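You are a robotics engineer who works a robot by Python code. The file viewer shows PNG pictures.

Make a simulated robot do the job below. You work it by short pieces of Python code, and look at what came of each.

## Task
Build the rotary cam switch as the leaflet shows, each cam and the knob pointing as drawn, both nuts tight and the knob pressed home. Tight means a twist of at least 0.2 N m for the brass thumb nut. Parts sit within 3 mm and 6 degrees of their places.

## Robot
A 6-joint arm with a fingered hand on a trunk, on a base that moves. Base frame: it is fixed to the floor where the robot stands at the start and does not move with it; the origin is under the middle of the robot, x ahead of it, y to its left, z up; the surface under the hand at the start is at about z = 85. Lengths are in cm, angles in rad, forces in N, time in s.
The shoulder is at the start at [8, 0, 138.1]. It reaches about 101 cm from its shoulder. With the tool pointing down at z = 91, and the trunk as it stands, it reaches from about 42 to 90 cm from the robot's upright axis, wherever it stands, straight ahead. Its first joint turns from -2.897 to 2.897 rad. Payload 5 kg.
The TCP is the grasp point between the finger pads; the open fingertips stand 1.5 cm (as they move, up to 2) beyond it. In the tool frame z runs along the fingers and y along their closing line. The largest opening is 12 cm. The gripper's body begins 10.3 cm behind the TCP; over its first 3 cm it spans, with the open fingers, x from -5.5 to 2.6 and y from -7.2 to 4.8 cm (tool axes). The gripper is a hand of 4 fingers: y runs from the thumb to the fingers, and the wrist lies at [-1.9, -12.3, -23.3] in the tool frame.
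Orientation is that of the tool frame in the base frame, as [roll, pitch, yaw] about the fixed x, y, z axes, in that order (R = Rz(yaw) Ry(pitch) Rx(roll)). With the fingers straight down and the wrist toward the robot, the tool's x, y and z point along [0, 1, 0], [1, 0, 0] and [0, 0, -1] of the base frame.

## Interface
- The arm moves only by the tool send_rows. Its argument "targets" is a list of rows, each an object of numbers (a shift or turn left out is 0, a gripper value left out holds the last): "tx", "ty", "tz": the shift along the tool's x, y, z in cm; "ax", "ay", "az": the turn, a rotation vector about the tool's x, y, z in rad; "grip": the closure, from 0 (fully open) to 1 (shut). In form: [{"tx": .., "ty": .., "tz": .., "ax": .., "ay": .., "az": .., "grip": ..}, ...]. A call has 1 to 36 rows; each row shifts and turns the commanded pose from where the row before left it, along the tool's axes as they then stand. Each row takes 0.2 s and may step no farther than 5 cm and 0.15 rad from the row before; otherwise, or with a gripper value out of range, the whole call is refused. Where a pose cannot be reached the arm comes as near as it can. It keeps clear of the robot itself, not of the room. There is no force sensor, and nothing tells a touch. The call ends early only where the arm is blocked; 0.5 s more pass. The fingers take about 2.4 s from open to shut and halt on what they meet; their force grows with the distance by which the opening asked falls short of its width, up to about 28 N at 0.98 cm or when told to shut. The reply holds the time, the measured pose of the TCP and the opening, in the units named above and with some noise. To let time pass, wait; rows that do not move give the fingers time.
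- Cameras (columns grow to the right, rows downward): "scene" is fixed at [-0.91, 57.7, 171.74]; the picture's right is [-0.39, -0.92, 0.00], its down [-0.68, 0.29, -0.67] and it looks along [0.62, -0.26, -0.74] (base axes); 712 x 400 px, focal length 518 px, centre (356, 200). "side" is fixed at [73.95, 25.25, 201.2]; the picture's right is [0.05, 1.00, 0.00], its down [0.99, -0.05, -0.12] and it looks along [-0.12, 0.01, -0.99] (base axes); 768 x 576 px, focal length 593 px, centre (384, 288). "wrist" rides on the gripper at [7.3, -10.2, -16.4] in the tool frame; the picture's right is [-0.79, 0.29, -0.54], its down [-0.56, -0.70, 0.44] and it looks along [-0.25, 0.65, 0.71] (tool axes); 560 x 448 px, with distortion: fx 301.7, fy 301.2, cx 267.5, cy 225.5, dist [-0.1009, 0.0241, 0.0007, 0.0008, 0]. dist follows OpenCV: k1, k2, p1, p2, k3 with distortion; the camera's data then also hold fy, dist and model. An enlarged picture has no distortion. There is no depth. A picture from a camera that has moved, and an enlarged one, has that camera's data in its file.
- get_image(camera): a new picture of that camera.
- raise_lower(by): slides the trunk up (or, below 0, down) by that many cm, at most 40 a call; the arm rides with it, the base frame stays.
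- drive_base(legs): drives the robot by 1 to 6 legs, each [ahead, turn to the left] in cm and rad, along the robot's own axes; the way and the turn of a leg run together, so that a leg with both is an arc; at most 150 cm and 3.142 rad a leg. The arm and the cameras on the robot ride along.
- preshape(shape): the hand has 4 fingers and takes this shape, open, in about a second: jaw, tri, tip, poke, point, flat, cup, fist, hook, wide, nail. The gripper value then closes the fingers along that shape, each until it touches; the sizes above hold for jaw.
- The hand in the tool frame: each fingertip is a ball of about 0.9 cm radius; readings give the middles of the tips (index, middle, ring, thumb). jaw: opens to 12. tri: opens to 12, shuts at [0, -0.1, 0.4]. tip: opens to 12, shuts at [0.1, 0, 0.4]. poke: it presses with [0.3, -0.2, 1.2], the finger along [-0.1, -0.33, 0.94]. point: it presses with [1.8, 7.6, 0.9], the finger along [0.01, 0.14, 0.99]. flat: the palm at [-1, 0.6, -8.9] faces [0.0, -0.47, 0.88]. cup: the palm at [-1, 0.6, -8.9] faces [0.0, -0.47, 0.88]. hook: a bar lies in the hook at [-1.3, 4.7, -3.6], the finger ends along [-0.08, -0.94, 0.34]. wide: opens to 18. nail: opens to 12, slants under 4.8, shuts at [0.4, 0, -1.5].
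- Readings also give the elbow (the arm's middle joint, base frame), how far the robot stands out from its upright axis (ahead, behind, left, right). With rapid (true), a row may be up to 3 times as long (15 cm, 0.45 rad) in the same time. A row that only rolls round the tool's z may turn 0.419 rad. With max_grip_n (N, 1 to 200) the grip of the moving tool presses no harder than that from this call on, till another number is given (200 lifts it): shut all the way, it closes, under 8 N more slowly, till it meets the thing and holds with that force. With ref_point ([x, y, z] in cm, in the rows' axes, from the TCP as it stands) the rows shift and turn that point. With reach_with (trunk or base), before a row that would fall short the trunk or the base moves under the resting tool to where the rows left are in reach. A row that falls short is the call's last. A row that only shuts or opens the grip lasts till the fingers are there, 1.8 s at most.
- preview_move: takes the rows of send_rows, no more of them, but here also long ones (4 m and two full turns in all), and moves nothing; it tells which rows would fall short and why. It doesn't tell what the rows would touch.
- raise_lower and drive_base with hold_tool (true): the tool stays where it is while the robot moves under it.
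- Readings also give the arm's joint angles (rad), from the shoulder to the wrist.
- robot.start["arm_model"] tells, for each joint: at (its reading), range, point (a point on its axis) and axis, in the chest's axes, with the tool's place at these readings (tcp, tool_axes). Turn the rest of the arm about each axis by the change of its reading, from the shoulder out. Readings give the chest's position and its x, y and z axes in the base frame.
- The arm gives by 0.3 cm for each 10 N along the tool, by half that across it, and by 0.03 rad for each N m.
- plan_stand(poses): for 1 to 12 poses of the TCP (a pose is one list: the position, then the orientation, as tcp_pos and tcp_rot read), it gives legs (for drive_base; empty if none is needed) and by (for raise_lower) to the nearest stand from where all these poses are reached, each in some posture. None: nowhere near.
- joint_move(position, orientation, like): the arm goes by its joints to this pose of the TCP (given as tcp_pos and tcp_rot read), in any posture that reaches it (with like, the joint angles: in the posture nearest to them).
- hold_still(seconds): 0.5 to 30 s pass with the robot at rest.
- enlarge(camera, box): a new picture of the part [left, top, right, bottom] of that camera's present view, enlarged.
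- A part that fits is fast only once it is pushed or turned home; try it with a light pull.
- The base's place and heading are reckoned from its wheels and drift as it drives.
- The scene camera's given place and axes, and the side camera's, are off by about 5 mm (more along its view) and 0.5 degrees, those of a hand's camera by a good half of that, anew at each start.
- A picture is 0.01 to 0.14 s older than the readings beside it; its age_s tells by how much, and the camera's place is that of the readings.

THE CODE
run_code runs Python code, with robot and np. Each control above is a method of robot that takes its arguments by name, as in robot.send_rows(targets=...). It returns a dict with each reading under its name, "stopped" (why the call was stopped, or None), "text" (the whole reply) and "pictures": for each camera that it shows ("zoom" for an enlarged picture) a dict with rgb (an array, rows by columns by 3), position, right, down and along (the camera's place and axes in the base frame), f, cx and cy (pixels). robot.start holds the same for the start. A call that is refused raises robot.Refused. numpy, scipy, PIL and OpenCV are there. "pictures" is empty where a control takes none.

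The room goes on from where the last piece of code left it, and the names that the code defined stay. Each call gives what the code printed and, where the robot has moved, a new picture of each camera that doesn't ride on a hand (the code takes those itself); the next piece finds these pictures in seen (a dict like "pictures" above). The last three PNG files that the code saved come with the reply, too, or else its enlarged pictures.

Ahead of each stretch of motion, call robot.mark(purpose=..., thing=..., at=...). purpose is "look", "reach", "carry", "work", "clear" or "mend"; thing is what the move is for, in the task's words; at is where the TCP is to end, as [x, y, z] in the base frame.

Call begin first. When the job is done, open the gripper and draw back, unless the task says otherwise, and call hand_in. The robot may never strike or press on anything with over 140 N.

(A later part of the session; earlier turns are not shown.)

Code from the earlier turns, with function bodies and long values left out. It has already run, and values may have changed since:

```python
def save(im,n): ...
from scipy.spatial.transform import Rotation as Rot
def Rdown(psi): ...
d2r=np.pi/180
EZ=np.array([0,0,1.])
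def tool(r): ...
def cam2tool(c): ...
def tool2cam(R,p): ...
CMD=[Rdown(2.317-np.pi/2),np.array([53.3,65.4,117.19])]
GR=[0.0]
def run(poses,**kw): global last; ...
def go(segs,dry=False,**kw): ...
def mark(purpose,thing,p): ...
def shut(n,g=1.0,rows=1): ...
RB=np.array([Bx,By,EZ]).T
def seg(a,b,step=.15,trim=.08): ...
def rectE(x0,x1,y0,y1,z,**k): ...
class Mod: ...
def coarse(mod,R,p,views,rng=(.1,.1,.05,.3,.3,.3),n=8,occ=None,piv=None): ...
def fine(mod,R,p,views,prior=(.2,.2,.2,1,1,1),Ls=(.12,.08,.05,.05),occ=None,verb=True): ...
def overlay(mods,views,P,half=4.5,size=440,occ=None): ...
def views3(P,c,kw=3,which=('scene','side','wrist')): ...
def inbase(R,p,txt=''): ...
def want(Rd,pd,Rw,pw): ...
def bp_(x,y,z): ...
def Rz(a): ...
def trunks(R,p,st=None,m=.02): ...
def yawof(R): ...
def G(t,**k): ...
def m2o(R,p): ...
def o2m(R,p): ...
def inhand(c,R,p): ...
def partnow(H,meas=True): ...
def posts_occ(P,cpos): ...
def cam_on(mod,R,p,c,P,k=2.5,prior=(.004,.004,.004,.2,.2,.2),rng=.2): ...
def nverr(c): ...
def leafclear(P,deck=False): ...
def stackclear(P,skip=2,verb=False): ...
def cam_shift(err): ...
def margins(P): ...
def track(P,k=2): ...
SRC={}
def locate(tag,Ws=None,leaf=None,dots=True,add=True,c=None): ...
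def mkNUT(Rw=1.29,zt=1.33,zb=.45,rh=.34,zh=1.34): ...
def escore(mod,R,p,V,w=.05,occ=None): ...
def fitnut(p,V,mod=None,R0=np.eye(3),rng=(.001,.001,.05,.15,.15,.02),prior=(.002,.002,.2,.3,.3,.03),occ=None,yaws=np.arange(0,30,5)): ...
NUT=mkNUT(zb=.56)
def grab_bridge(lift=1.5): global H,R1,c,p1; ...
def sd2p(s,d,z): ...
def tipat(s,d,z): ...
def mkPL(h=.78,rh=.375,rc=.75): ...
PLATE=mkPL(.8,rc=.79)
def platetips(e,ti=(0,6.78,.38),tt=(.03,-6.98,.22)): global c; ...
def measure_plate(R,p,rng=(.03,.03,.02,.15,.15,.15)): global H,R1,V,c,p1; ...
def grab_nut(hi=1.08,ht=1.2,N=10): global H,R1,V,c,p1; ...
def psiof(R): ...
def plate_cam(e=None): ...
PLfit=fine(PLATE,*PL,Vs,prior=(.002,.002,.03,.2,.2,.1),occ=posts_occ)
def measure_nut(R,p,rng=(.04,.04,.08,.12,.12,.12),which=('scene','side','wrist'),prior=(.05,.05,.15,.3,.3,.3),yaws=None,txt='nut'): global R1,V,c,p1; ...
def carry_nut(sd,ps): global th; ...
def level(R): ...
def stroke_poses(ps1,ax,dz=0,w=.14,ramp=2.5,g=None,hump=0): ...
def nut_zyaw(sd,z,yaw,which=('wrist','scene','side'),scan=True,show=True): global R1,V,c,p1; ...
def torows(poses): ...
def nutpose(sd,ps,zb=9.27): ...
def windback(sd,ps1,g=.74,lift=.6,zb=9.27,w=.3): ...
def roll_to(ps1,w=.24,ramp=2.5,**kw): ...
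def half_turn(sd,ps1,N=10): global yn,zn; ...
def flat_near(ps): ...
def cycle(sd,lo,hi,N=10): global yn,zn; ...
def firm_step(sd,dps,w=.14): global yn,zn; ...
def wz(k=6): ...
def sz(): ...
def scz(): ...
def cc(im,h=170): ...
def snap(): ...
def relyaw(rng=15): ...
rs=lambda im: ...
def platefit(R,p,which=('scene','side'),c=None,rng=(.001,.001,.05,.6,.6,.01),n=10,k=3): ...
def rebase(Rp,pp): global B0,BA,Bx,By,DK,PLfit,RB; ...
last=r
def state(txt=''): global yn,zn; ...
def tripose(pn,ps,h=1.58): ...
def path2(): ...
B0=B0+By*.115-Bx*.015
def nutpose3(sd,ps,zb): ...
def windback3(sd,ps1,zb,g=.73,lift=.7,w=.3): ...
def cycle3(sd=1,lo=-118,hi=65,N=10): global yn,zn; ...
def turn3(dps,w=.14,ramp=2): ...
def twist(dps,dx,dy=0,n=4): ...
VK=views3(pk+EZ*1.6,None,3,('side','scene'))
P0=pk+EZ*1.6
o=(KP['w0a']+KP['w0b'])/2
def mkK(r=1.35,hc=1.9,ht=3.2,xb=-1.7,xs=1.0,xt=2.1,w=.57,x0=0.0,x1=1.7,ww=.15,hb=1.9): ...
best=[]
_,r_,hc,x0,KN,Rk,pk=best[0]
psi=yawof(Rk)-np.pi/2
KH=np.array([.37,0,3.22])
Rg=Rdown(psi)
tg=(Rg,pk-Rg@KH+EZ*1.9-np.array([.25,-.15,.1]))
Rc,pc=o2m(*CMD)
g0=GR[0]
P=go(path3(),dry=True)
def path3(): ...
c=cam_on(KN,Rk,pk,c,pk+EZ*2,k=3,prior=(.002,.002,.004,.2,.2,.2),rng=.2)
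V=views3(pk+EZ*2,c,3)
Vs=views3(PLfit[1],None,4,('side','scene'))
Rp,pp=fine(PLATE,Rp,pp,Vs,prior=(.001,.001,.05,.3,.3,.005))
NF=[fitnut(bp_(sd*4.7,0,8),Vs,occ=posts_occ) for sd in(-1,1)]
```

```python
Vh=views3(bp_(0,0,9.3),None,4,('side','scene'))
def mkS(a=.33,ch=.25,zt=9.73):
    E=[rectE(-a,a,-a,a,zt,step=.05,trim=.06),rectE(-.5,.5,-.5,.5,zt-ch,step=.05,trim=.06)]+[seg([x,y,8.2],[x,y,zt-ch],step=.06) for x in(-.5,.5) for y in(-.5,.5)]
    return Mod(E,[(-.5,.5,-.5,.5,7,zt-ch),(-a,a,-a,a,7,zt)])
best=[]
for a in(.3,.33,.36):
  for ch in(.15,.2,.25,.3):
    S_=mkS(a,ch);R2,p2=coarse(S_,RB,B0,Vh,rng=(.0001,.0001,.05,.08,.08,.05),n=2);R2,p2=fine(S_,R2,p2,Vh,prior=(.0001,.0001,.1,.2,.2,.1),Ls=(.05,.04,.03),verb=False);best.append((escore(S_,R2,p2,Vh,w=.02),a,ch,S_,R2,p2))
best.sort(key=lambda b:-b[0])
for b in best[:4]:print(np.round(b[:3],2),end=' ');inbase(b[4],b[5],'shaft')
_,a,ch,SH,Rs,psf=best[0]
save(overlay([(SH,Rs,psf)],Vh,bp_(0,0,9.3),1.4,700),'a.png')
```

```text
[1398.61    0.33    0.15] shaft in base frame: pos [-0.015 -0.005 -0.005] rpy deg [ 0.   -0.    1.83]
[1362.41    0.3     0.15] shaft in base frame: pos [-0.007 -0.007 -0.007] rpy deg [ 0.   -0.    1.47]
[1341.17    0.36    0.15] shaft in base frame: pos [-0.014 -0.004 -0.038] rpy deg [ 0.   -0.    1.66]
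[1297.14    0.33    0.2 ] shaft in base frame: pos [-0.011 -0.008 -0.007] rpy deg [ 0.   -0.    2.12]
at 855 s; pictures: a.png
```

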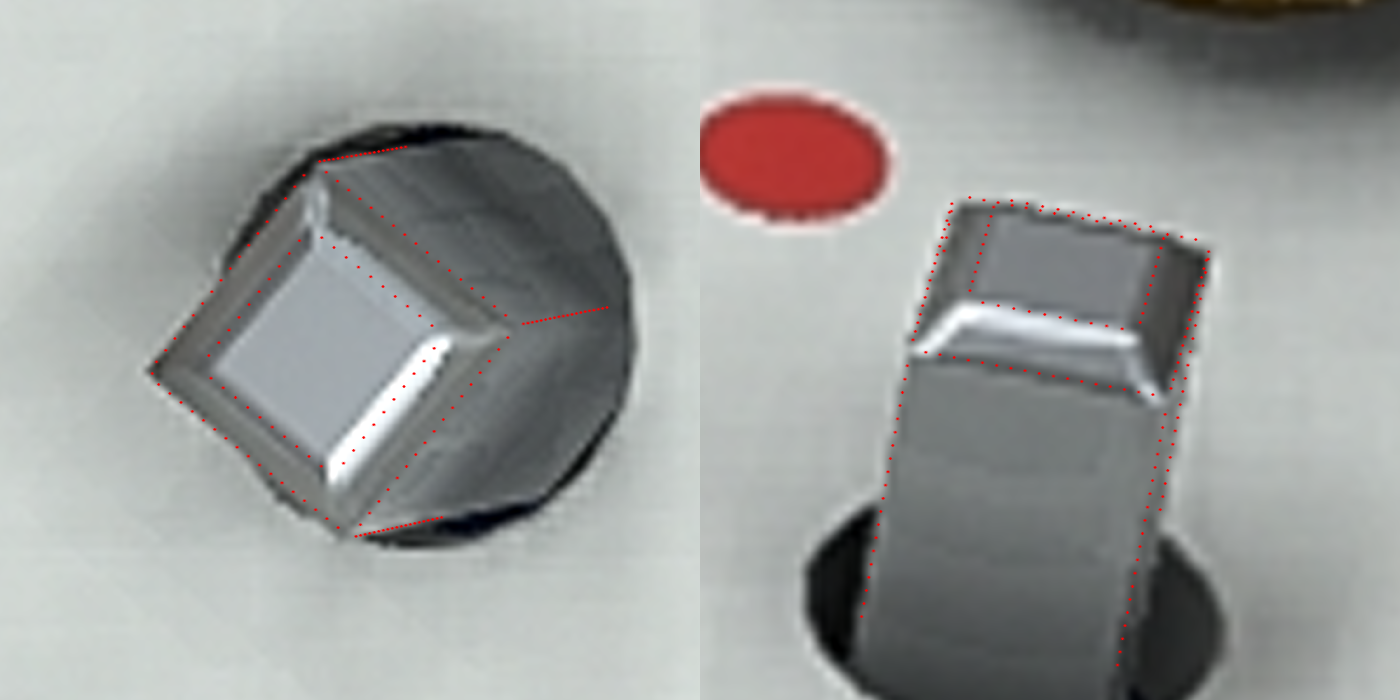

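```python
h=np.array([.22,-.09,5.24]);Rc,pc=o2m(*CMD);Dv=cam2tool(c)[0]@Rc.T;err=pk-cam2tool(c)[0]@h-pc;print(err)
d=Rc@(h-np.array([.35,-.03,3.22]));go([dict(R=Rc,p=pc+d,g=.78,v=1.0,ramp=2)])
r=shut(16,rows=3);print(r['fingertips'])
Rc,pc=o2m(*CMD);c=tool2cam(Dv@Rc,pc+err);V=views3(pk+EZ*2,c,4,('scene','wrist'))
R1,p1=coarse(KN,Rk,pk,V[:1],rng=(.02,.02,.04,.1,.1,.02),n=4);R1,p1=fine(KN,R1,p1,V[:1],prior=(.05,.05,.05,.1,.1,.03))
print(p1-pk,Rot.from_matrix(Rk.T@R1).as_rotvec()/d2r)
c=cam_on(KN,R1,p1,c,p1+EZ*2,k=4,prior=(.002,.002,.004,.15,.15,.15),rng=.15);V=views3(pk+EZ*2,c,4,('scene','wrist'));H=inhand(c,R1,p1);print(H[1],nverr(c))
save(overlay([(KN,R1,p1)],V,p1+EZ*2,3.2,650),'a.png')
```

```text
[ 0.151 -0.     0.22 ]
t 856.6 rows 5 tcpM [71.867 39.764 88.206] meas-cmd [ 0.233 -0.074  0.103] [ 0.005  0.003 -0.003] gap 2.76 trunk 145.05
t 858.3 rows 3 tcpM [71.907 39.764 88.246] meas-cmd [ 0.273 -0.074  0.143] [ 0.005  0.001 -0.003] gap 0.77 trunk 145.05
[[1.21, 1.0, 0.48], [-1.08, 1.23, 0.51], [-3.35, -0.86, -7.26], [-0.06, -1.48, 0.35]]
fit n [114] med 0.39 sd [0.004 0.006 0.006 0.026 0.011 0.029]
[-0.042 -0.212 -0.002] [ 1.966 -0.107  3.136]
[ 0.402 -0.314  3.207] [0.29  0.01  0.206]
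at 858 s; pictures: scene, side, a.png
```

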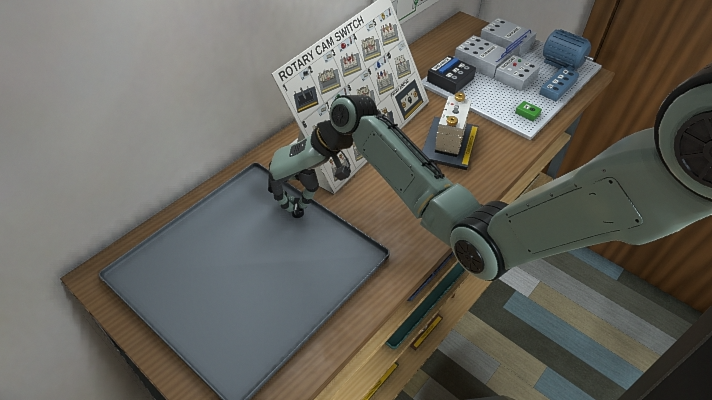

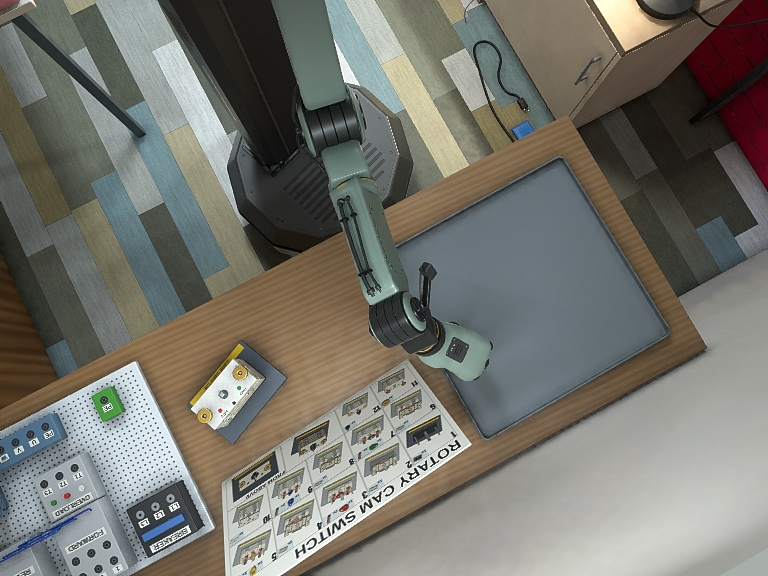

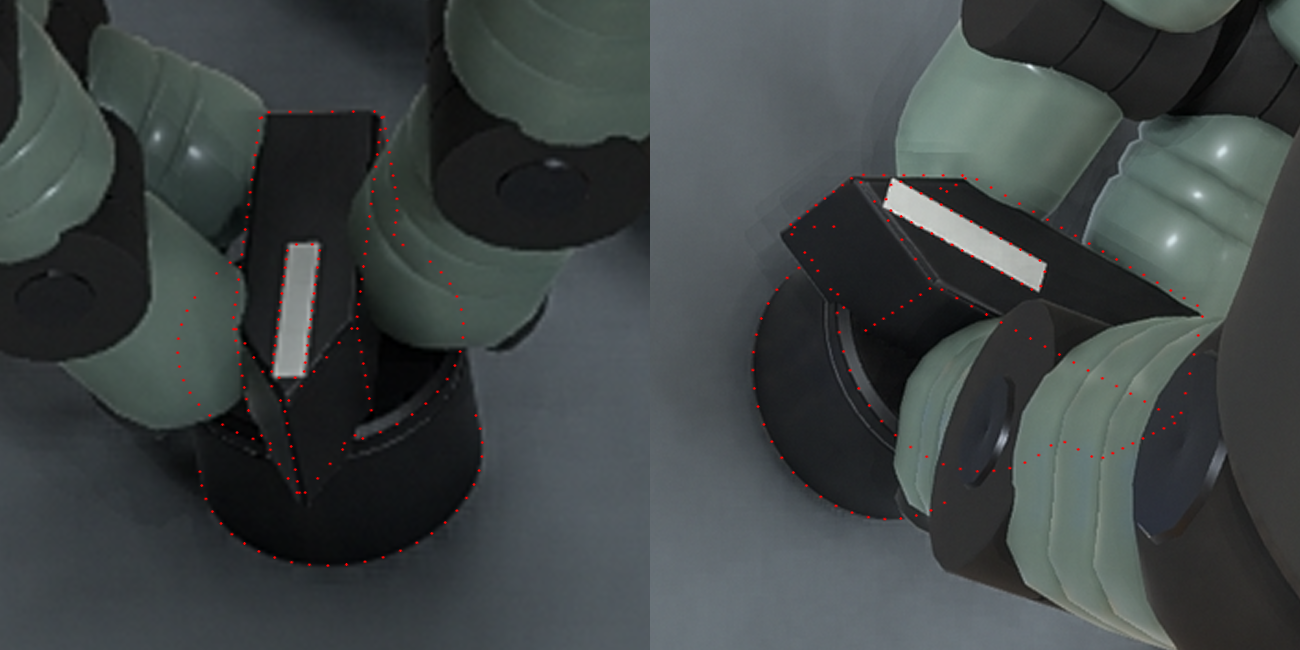

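```python
KT=RB@Rz(np.pi/2+1.2*d2r);Rc,pc=o2m(*CMD)
w_=want(R1,p1,KT,bp_(0,0,10.5));th=(w_['R'],w_['p']);zt=th[1][2]+.9;print(psiof(th[0]),th[1])
segs=[dict(R=Rc,p=pc+EZ*3.5,v=1.8,ramp=2),dict(R=Rdown(15*d2r),p=[69.5,20,zt-.5],ov=2,ramp=3,v=3.6),dict(R=th[0],p=[*th[1][:2],zt],ov=3,ramp=3,v=3.6),G(th,ov=2,n=4)]
P=go(segs,dry=True);print('leaf',leafclear(P),[(RB.T@(o2m(R,p)[1]+R@H[1]+[.29,0,.2]-B0)).round(1).tolist() for R,p,g in P],min(margins(P)))
assert leafclear(P)>2.5 and min(margins(P))>0
mark('carry','knob',th[1]-EZ*2.3);go(segs);print(last['fingertips'])
def measure_knob(R,p,which=('scene','side','wrist'),rng=(.03,.03,.04,.12,.12,.12),txt='knob'):
    global R1,p1,V,c,H
    c=plate_cam();V=views3(p+EZ*1.5,c,4,which)
    R,p=coarse(KN,R,p,V,rng=rng,n=6);R1,p1=fine(KN,R,p,V,prior=(.05,.05,.1,.3,.3,.3),Ls=(.08,.05,.04))
    q=RB.T@(p1-B0);a=Rot.from_matrix(RB.T@R1@KT.T@RB).as_euler('xyz')/d2r;H=inhand(c,R1,p1)
    print(txt,'pos',q,'rpy',a.round(1),'in hand',H[1],'verr',nverr(c))
    save(overlay([(KN,R1,p1),(PLATE,*PLfit)],V,p1+EZ*1.0,3.6,520),'a.png');return q,a
q,a=measure_knob(*partnow(H,True))
```

```text
-43.95516290569574 [ 78.245  -2.761 100.575]
rows 23 margin,elbow (np.float64(0.40152936155952257), np.float64(106.25641058056212)) max step 3.1425672589460993 0.11849
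leaf 3.7 [[-33.5, 26.9, -1.5], [-33.5, 26.9, -0.2], [-33.2, 26.5, 1.3], [-32.4, 25.3, 2.4], [-31.0, 23.5, 3.5], [-29.4, 21.2, 4.9], [-27.7, 18.9, 6.2], [-26.1, 16.7, 7.6], [-24.5, 14.4, 8.9], [-22.7, 12.4, 10.0], [-20.6, 10.7, 10.7], [-18.3, 9.3, 11.0], [-15.9, 8.1, 11.0], [-13.4, 7.0, 11.1], [-11.0, 5.8, 11.1], [-8.5, 4.6, 11.2], [-6.1, 3.4, 11.3], [-3.6, 2.2, 11.3], [-1.6, 1.2, 11.4], [-0.3, 0.6, 11.3], [0.1, 0.4, 10.9], [0.1, 0.4, 10.6], [0.1, 0.4, 10.5]] 0.4
t 863.2 rows 23 tcpM [ 78.467  -2.795 100.61 ] meas-cmd [ 0.221 -0.038  0.035] [-0.    -0.001  0.005] gap 0.8 trunk 145.04
[[1.21, 1.0, 0.48], [-1.08, 1.18, 0.32], [-3.41, -0.43, -7.77], [-0.06, -1.48, 0.35]]
fit n [110, 60, 84] med 0.43 sd [0.002 0.003 0.005 0.007 0.006 0.009]
knob pos [ 0.087  0.414 10.636] rpy [ 0.7 -0.6  0.4] in hand [ 0.465 -0.279  3.17 ] verr [ 0.213 -0.034  0.312]
at 863 s; pictures: scene, side, a.png
```

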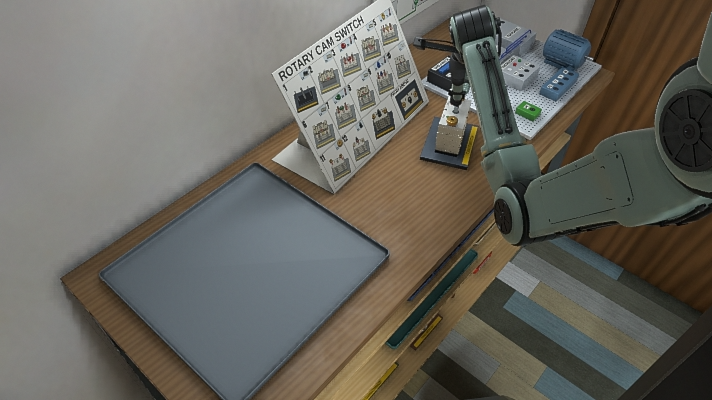

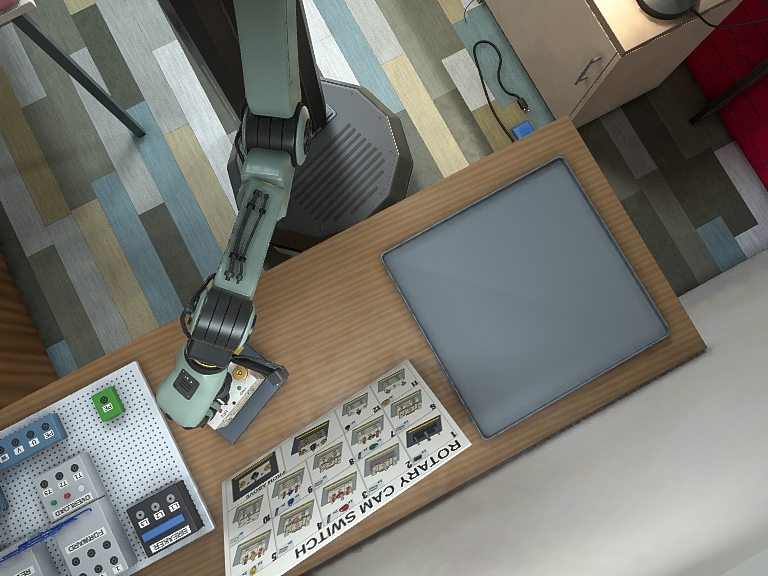

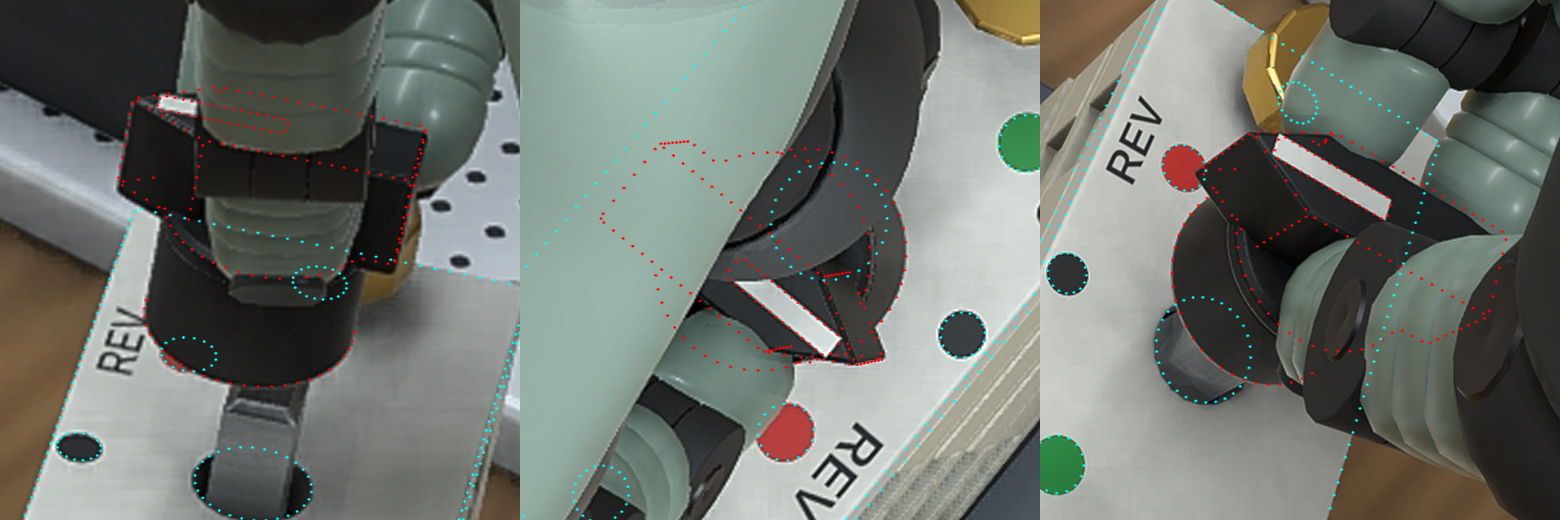

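```python
go([dict(**want(R1,p1,KT,bp_(-.01,0,9.95)),n=3,ramp=1)]);q,a=measure_knob(KT,bp_(0,0,9.95))
```

```text
t 864.1 rows 3 tcpM [ 78.19   -3.058 100.019] meas-cmd [ 0.252 -0.068  0.122] [ 0.001 -0.001  0.004] gap 0.8 trunk 145.04
fit n [106, 63, 86] med 0.46 sd [0.002 0.003 0.005 0.007 0.006 0.009]
knob pos [-0.047 -0.058  9.936] rpy [-0.   0.2  0. ] in hand [ 0.458 -0.278  3.173] verr [ 0.156 -0.064  0.295]
at 864 s; pictures: scene, side, a.png
```

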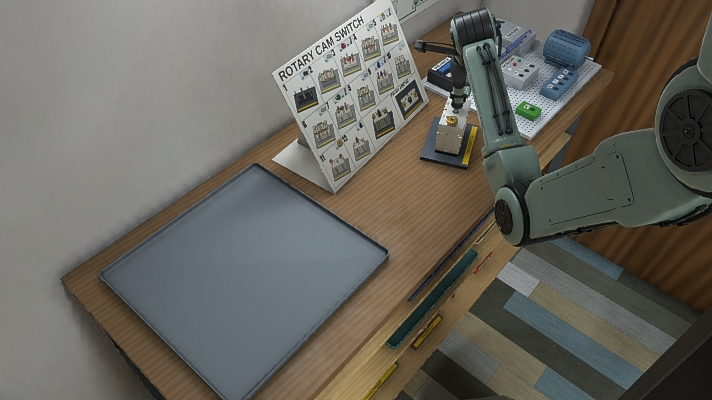

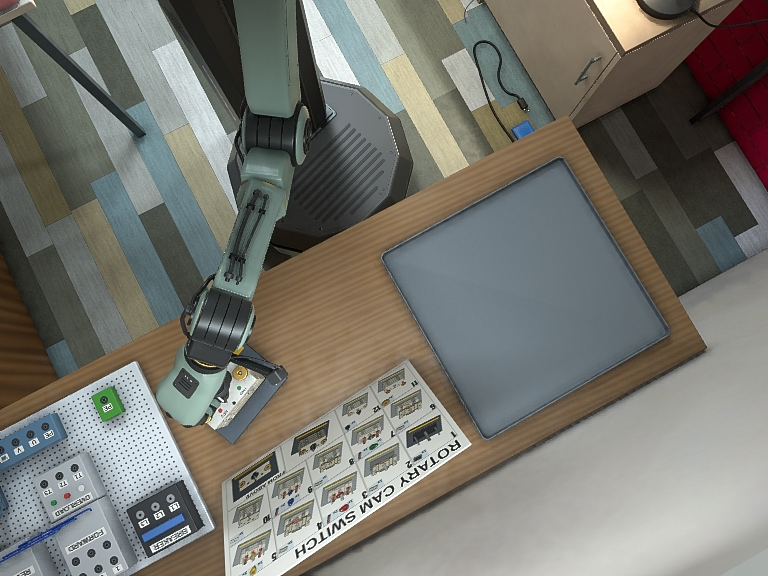

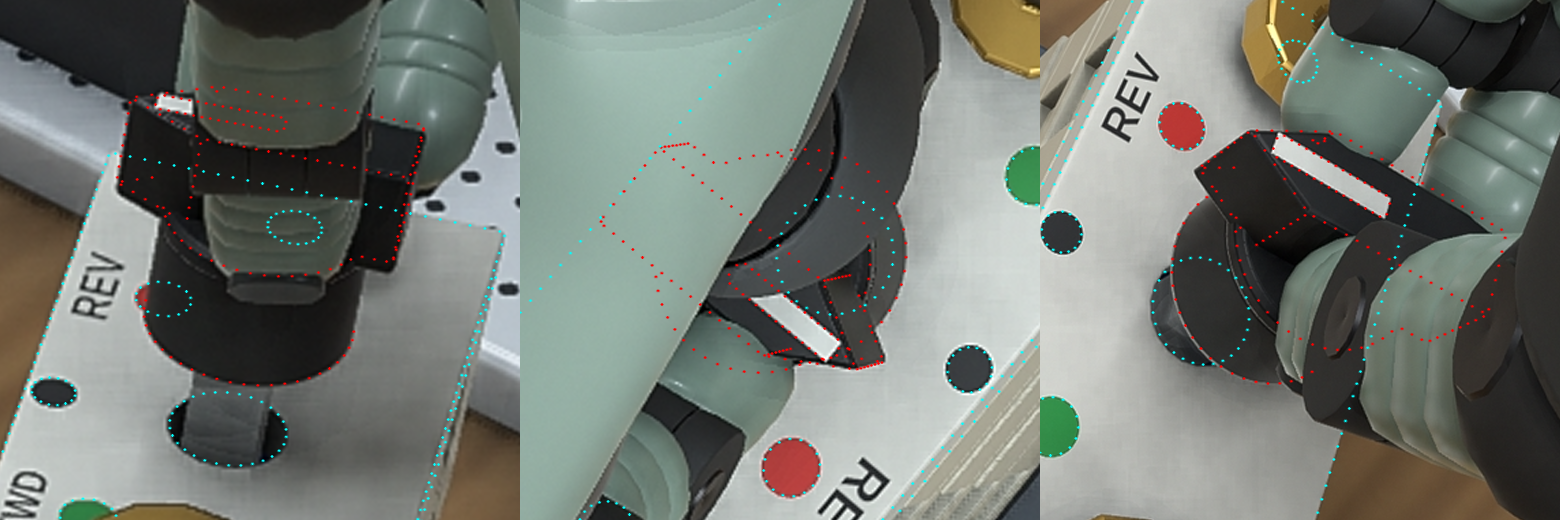

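```python
go([dict(**want(R1,p1,KT,bp_(-.01,0,9.75)),n=1),dict(**want(R1,p1,KT,bp_(-.01,0,8.75)),n=4,ramp=1)]);print(last['fingertips'])
q,a=measure_knob(KT,bp_(0,0,8.85),rng=(.04,.04,.04,.12,.12,.3))
```

```text
t 865.4 rows 5 tcpM [78.301 -3.064 98.916] meas-cmd [ 0.305 -0.099  0.206] [0.003 0.003 0.005] gap 0.81 trunk 145.04
[[1.21, 1.0, 0.48], [-1.08, 1.18, 0.32], [-3.41, -0.43, -7.77], [-0.06, -1.48, 0.35]]
fit n [99, 64, 87] med 0.43 sd [0.002 0.003 0.005 0.007 0.006 0.009]
knob pos [0.041 0.032 8.818] rpy [-0.2 -0.1 -0.2] in hand [ 0.465 -0.279  3.158] verr [ 0.219 -0.071  0.351]
at 865 s; pictures: scene, side, a.png
```

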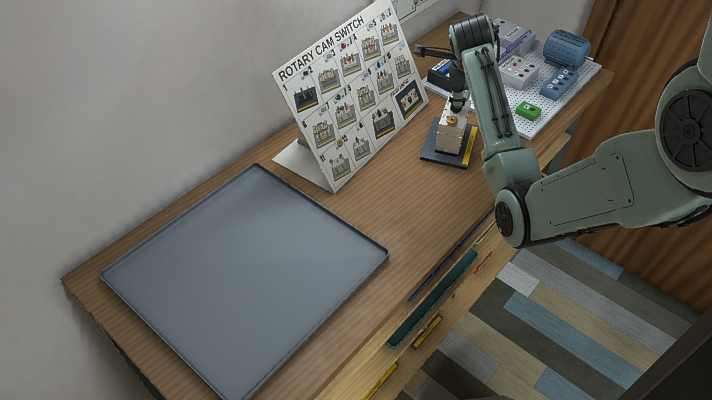

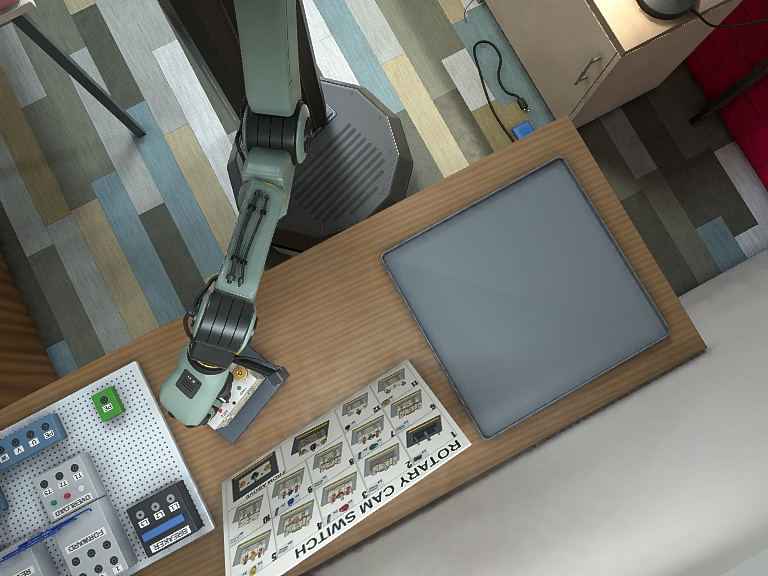

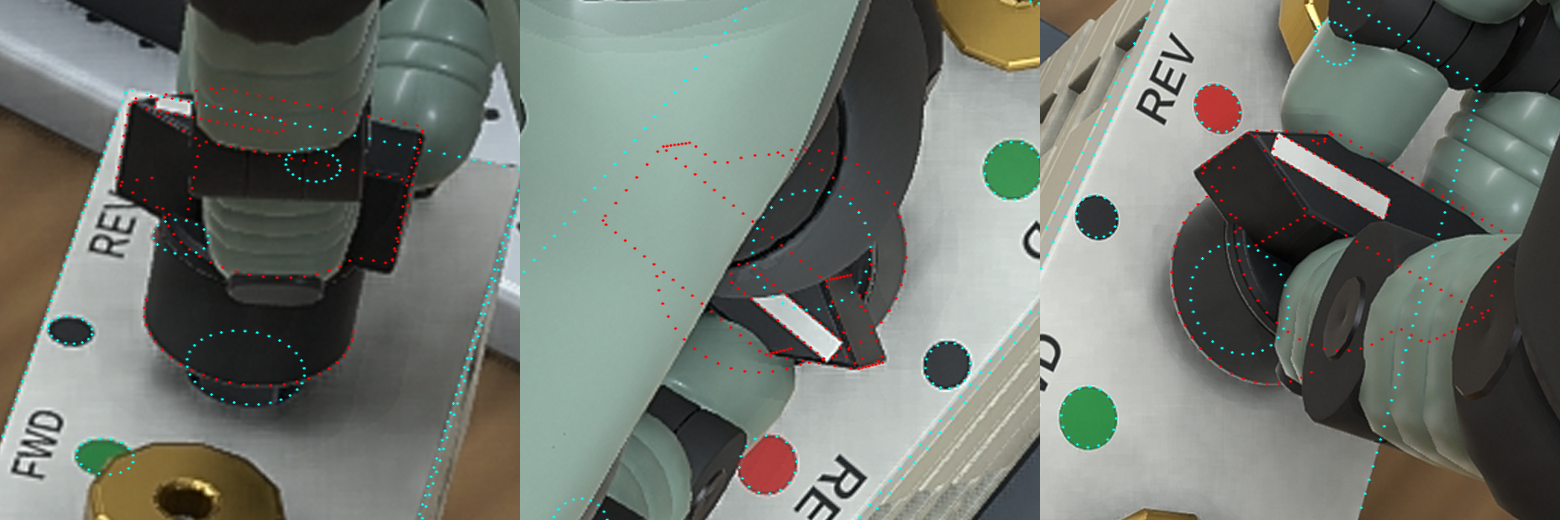

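```python
w_=want(R1,p1,R1,bp_(0,0,7.5));mark('work','knob',w_['p'])
go([dict(w_,n=6,ramp=1.5)],max_grip_n=26);print(last['fingertips'])
q,a=measure_knob(KT,bp_(0,0,8.25),rng=(.04,.04,.04,.1,.1,.3))
```

```text
t 866.8 rows 6 tcpM [78.18  -2.984 98.245] meas-cmd [ 0.237 -0.021  0.852] [ 0.002 -0.007  0.004] gap 0.61 trunk 144.96
[[1.08, 0.99, 0.49], [-1.2, 0.99, 0.44], [-3.41, -0.43, -7.77], [0.13, -1.37, 0.25]]
fit n [99, 65, 84] med 0.41 sd [0.002 0.003 0.005 0.008 0.006 0.008]
knob pos [ 0.019 -0.011  8.122] rpy [-0.2 -0.1 -4.1] in hand [ 0.439 -0.303  3.148] verr [ 0.239 -0.095  0.961]
at 867 s; pictures: scene, side, a.png
```

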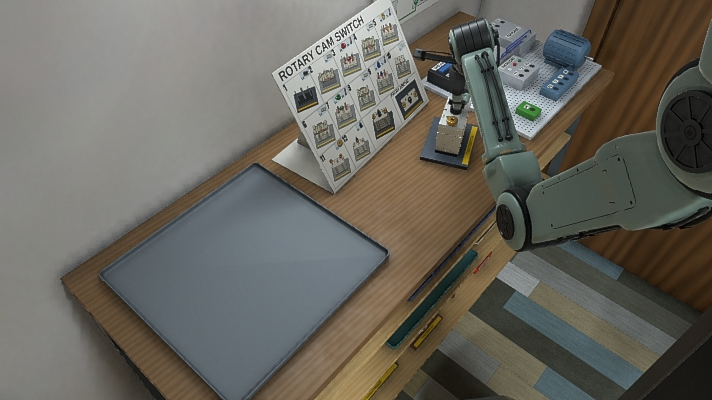

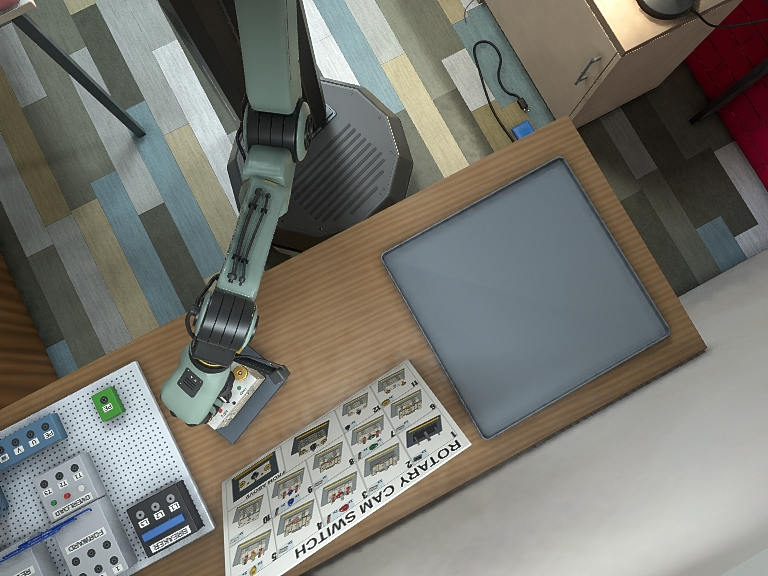

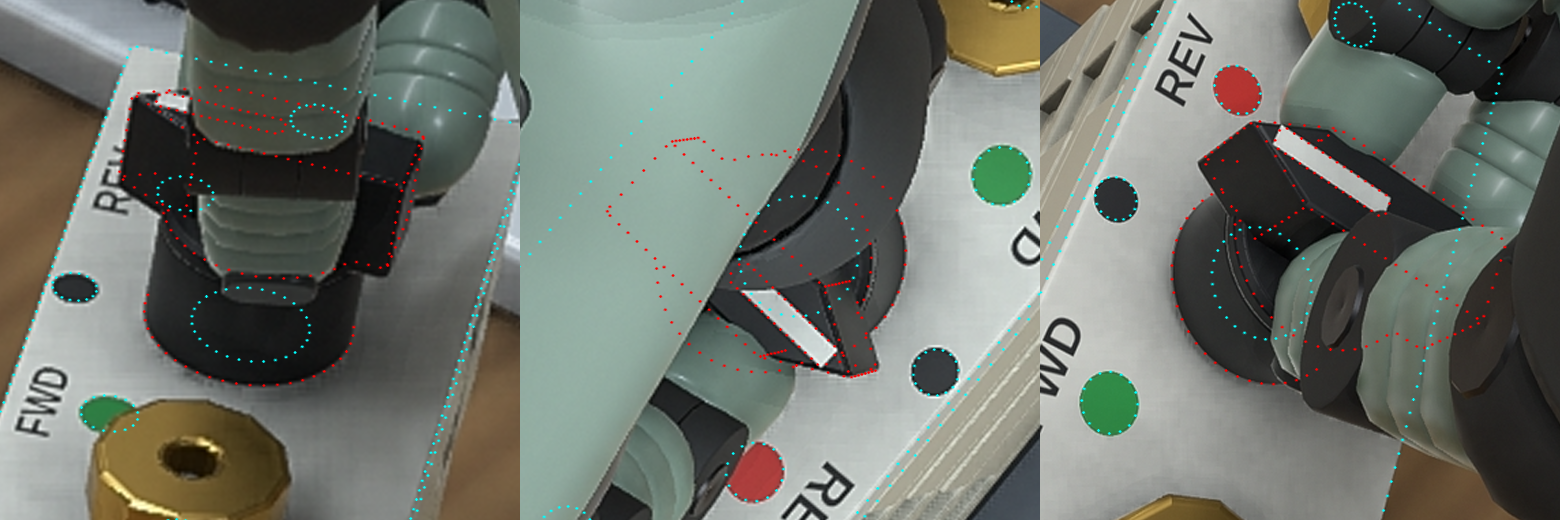

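```python
Rc,pc=o2m(*CMD);ax=pc+Rc@np.array([.44,-.3,0]);D=Rz(2.8*d2r)
go([dict(R=D@Rc,p=ax+D@(pc-ax)-EZ*.6,n=4,ramp=1)]);print(last['fingertips'])
q,a=measure_knob(R1,bp_(0,0,8.1),rng=(.02,.02,.04,.06,.06,.1))
```

```text
!! t: 867.9
tcp_pos: [77.32, -4.06, 98.62]
tcp_rot: [3.102, 0.009, 0.821]
finger_gap: 0.61
shape: tri
fingertips: [[1.19, 1.13, 0.51], [-1.0, 0.99, 0.43], [-3.41, -0.43, -7.77], [0.32, -1.38, 0.3]]
joint angles: [0.941, 0.41, 0.0, 1.635, -0.349, -1.452, 0.487]
elbow: [35.38, 10.22, 109.28]
joints allow a turn about the tool's z of: [1.745, -2.443]
trunk travel left (down, up): [-72.9, 11.1]
robot x, y, heading: [9.73, 8.43, 0.746]
stands out: [49.3, 29.6, 33.8, 60.8]
chest position: [9.8, 8.32, 145.0]
chest axes: [[0.7348, 0.6783, 0.0017], [-0.6783, 0.7348, -0.0019], [-0.0025, 0.0003, 1.0]]
Traceback (most recent call last):
  File "code271", line 2, in <module>
    go([dict(R=D@Rc,p=ax+D@(pc-ax)-EZ*.6,n=4,ramp=1)]);print(last['fingertips'])
    ~~^^^^^^^^^^^^^^^^^^^^^^^^^^^^^^^^^^^^^^^^^^^^^^^^
  File "code19", line 56, in go
    return run(P,**kw)
  File "code19", line 46, in run
    print('!!',r['text']);raise RuntimeError('stopped')
                          ^^^^^^^^^^^^^^^^^^^^^^^^^^^^^
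RuntimeError: stopped
at 868 s; pictures: scene, side
```

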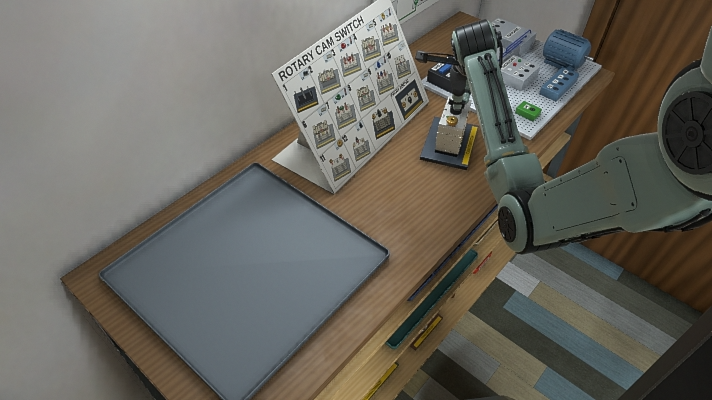

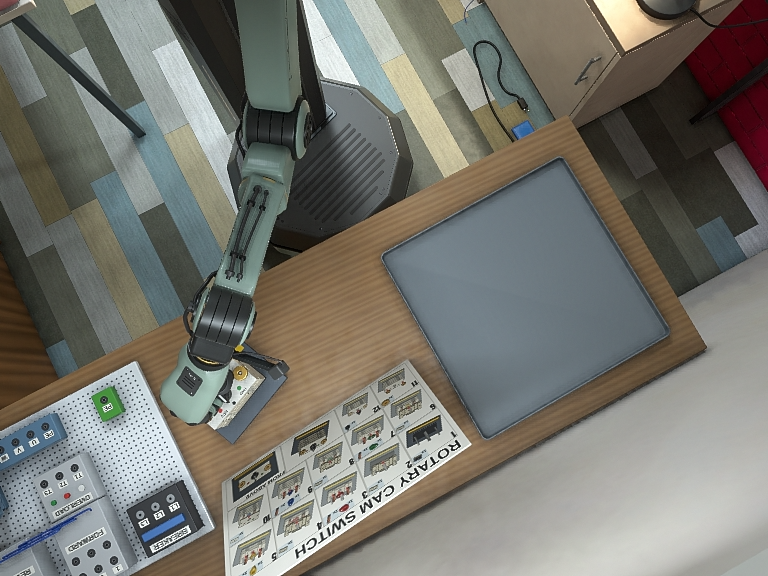

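```python
print(tool(last)[1]-CMD[1])
q,a=measure_knob(R1,bp_(0,0,8.1),rng=(.02,.02,.04,.06,.06,.1))
```

```text
[ 0.172 -0.215  1.391]
fit n [114, 78, 84] med 0.48 sd [0.002 0.003 0.005 0.007 0.006 0.008]
knob pos [ 0.022 -0.011  8.117] rpy [-0.2 -0.2 -3.7] in hand [ 0.628 -0.339  3.141] verr [ 0.114 -0.217  1.56 ]
at 868 s; pictures: a.png
```

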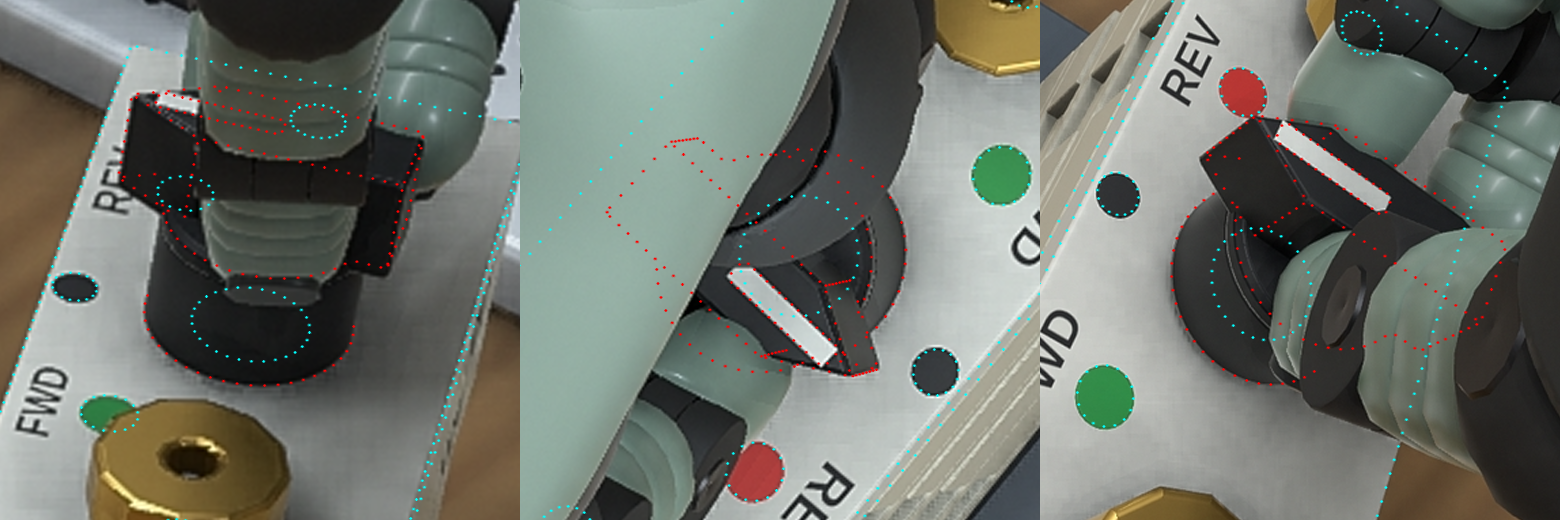

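```python
Rc,pc=o2m(*CMD);mark('work','knob',pc+EZ*1.55)
go([dict(R=Rc,p=pc+EZ*1.55,n=5,ramp=1.5)],max_grip_n=18);print(last['fingertips'])
q,a=measure_knob(R1,bp_(0,0,8.2),rng=(.02,.02,.04,.06,.06,.15))
```

```text
t 869.2 rows 5 tcpM [78.16  -2.985 98.265] meas-cmd [ 0.191 -0.018 -0.076] [0.    0.001 0.   ] gap 0.62 trunk 144.92
[[1.15, 1.12, 0.5], [-1.17, 0.99, 0.41], [-3.41, -0.43, -7.77], [0.24, -1.52, 0.3]]
fit n [108, 66, 90] med 0.39 sd [0.002 0.003 0.005 0.007 0.006 0.008]
knob pos [ 0.024 -0.008  8.12 ] rpy [-0.1 -0.3 -4. ] in hand [ 0.503 -0.284  3.231] verr [ 0.196 -0.111  0.096]
at 869 s; pictures: scene, side, a.png
```

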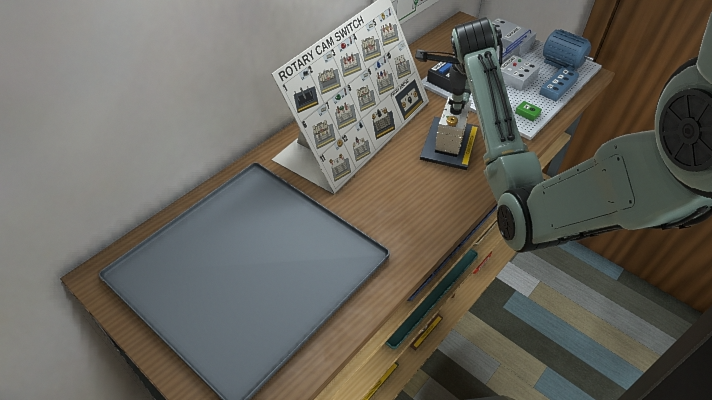

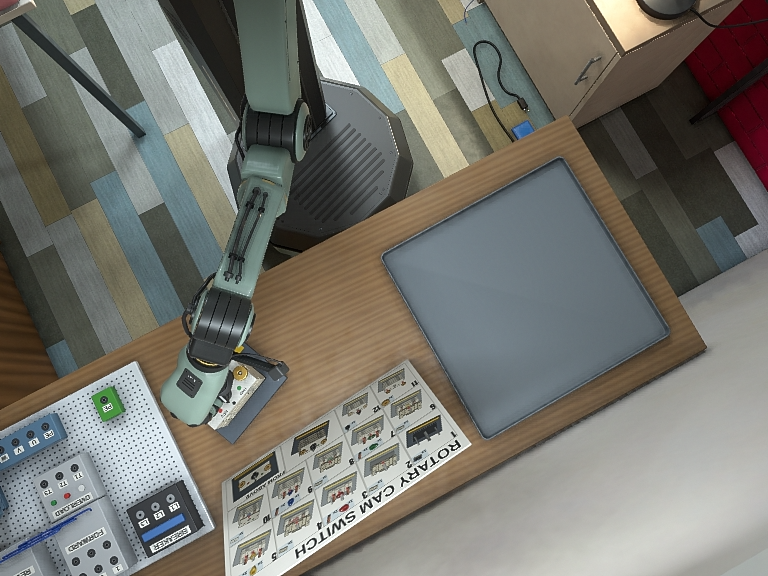

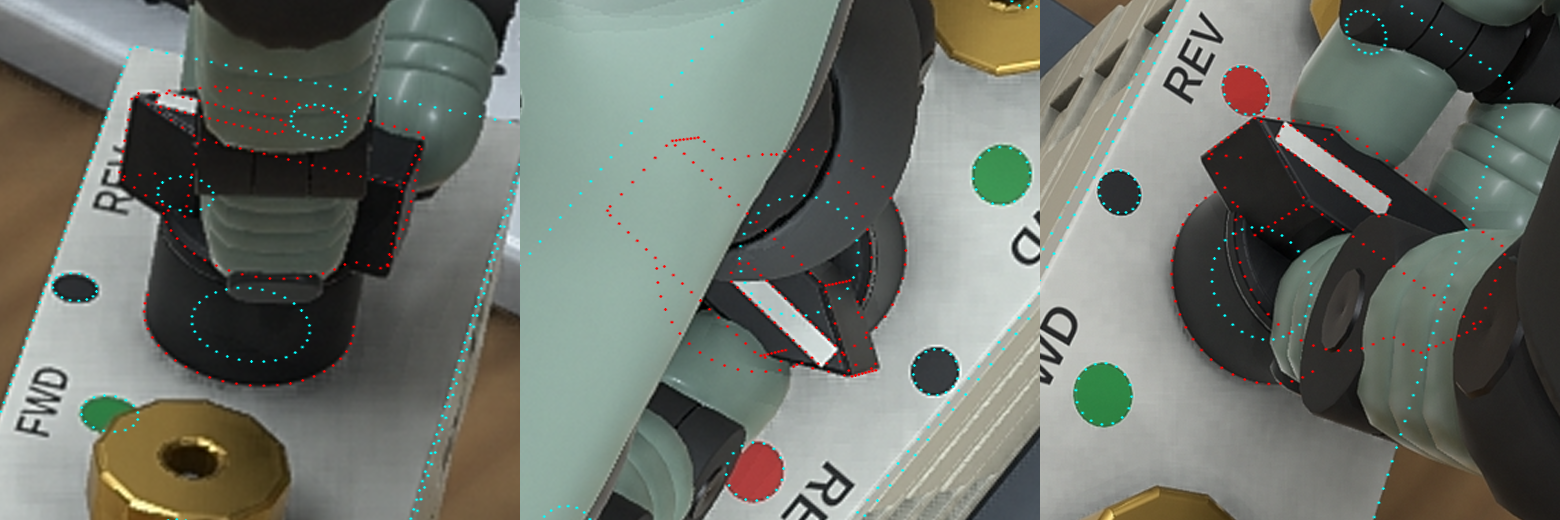

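```python
Rc,pc=o2m(*CMD);pe=np.array([64,8,110.]);mark('clear','knob',pe)
run([(*m2o(Rc,pc-EZ*.2),.68)],max_grip_n=30)
Rc,pc=o2m(*CMD)
segs=[dict(R=Rc,p=pc+EZ*5,v=2,ramp=2,g=.55),dict(R=Rdown(0),p=pe,ov=2,ramp=3,v=3.5,g=0)]
P=go(segs,dry=True);print(leafclear(P),min(margins(P)),track(P,1),[round(x[2],2) for x in P]);assert leafclear(P)>3 and min(margins(P))>0
go(segs)
Vs=views3(bp_(0,0,7.5),None,4,('side','scene'))
Rp,pp=fine(PLATE,*PLfit,Vs,prior=(.002,.002,.05,.3,.3,.02));inbase(Rp,pp,'plate')
NF=[fitnut(bp_(sd*4.7,0,8),Vs) for sd in(-1,1)]
for x in NF:q,a=inbase(*x,'nut');print(a[2]%30)
R1,p1=coarse(KN,R1,p1,Vs,rng=(.01,.01,.04,.05,.05,.05),n=5);R1,p1=fine(KN,R1,p1,Vs,prior=(.02,.02,.1,.3,.3,.3),Ls=(.08,.05,.04));inbase(R1,p1,'knob')
save(overlay([(PLATE,Rp,pp),(KN,R1,p1)],Vs,bp_(0,0,8.5),7.5,700),'a.png')
save(overlay([],Vs,bp_(0,0,6),10,700),'b.png')
```

```text
t 869.9 rows 1 tcpM [78.259 -2.923 98.376] meas-cmd [0.291 0.042 0.233] [ 0.001 -0.001  0.004] gap 0.85 trunk 144.94
rows 12 margin,elbow (np.float64(0.05528527662260685), np.float64(106.78764683083386)) max step 3.1669791805441347 0.12099574951212129
15.8 0.06 [[78.0, -3.0, 98.6], [78.0, -3.0, 99.8], [78.0, -3.0, 101.5], [77.6, -2.7, 102.9], [76.4, -1.8, 103.9], [74.5, -0.2, 104.9], [72.1, 1.6, 106.0], [69.8, 3.4, 107.1], [67.5, 5.3, 108.3], [65.6, 6.8, 109.2], [64.4, 7.7, 109.8], [64.0, 8.0, 110.0]] [0.67, 0.64, 0.59, 0.55, 0.49, 0.41, 0.32, 0.23, 0.14, 0.06, 0.02, 0.0]
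t 873.2 rows 12 tcpM [ 64.29    7.872 110.016] meas-cmd [ 0.288 -0.132  0.016] [-0.004 -0.001  0.004] gap 8.81 trunk 144.93
fit n [275, 196] med 0.48 sd [0.002 0.001 0.001 0.003 0.003 0.007]
plate in base frame: pos [ 0.053 -0.042  7.223] rpy deg [0.06 0.11 0.11]
fit n [101, 87] med 0.61 sd [0.008 0.002 0.016 0.005 0.011 0.008]
fit n [97, 90] med 0.77 sd [0.004 0.002 0.018 0.006 0.008 0.009]
nut in base frame: pos [-4.706 -0.028  8.013] rpy deg [ 1.26 -0.17 49.93]
19.92589361352656
nut in base frame: pos [4.706 0.026 8.018] rpy deg [ 0.08 -0.02 44.03]
14.031006298854308
fit n [174, 165] med 0.44 sd [0.002 0.002 0.002 0.006 0.006 0.006]
knob in base frame: pos [ 0.003 -0.005  8.126] rpy deg [-0.17 -0.27 86.6 ]
at 874 s; pictures: scene, side, a.png, b.png
```

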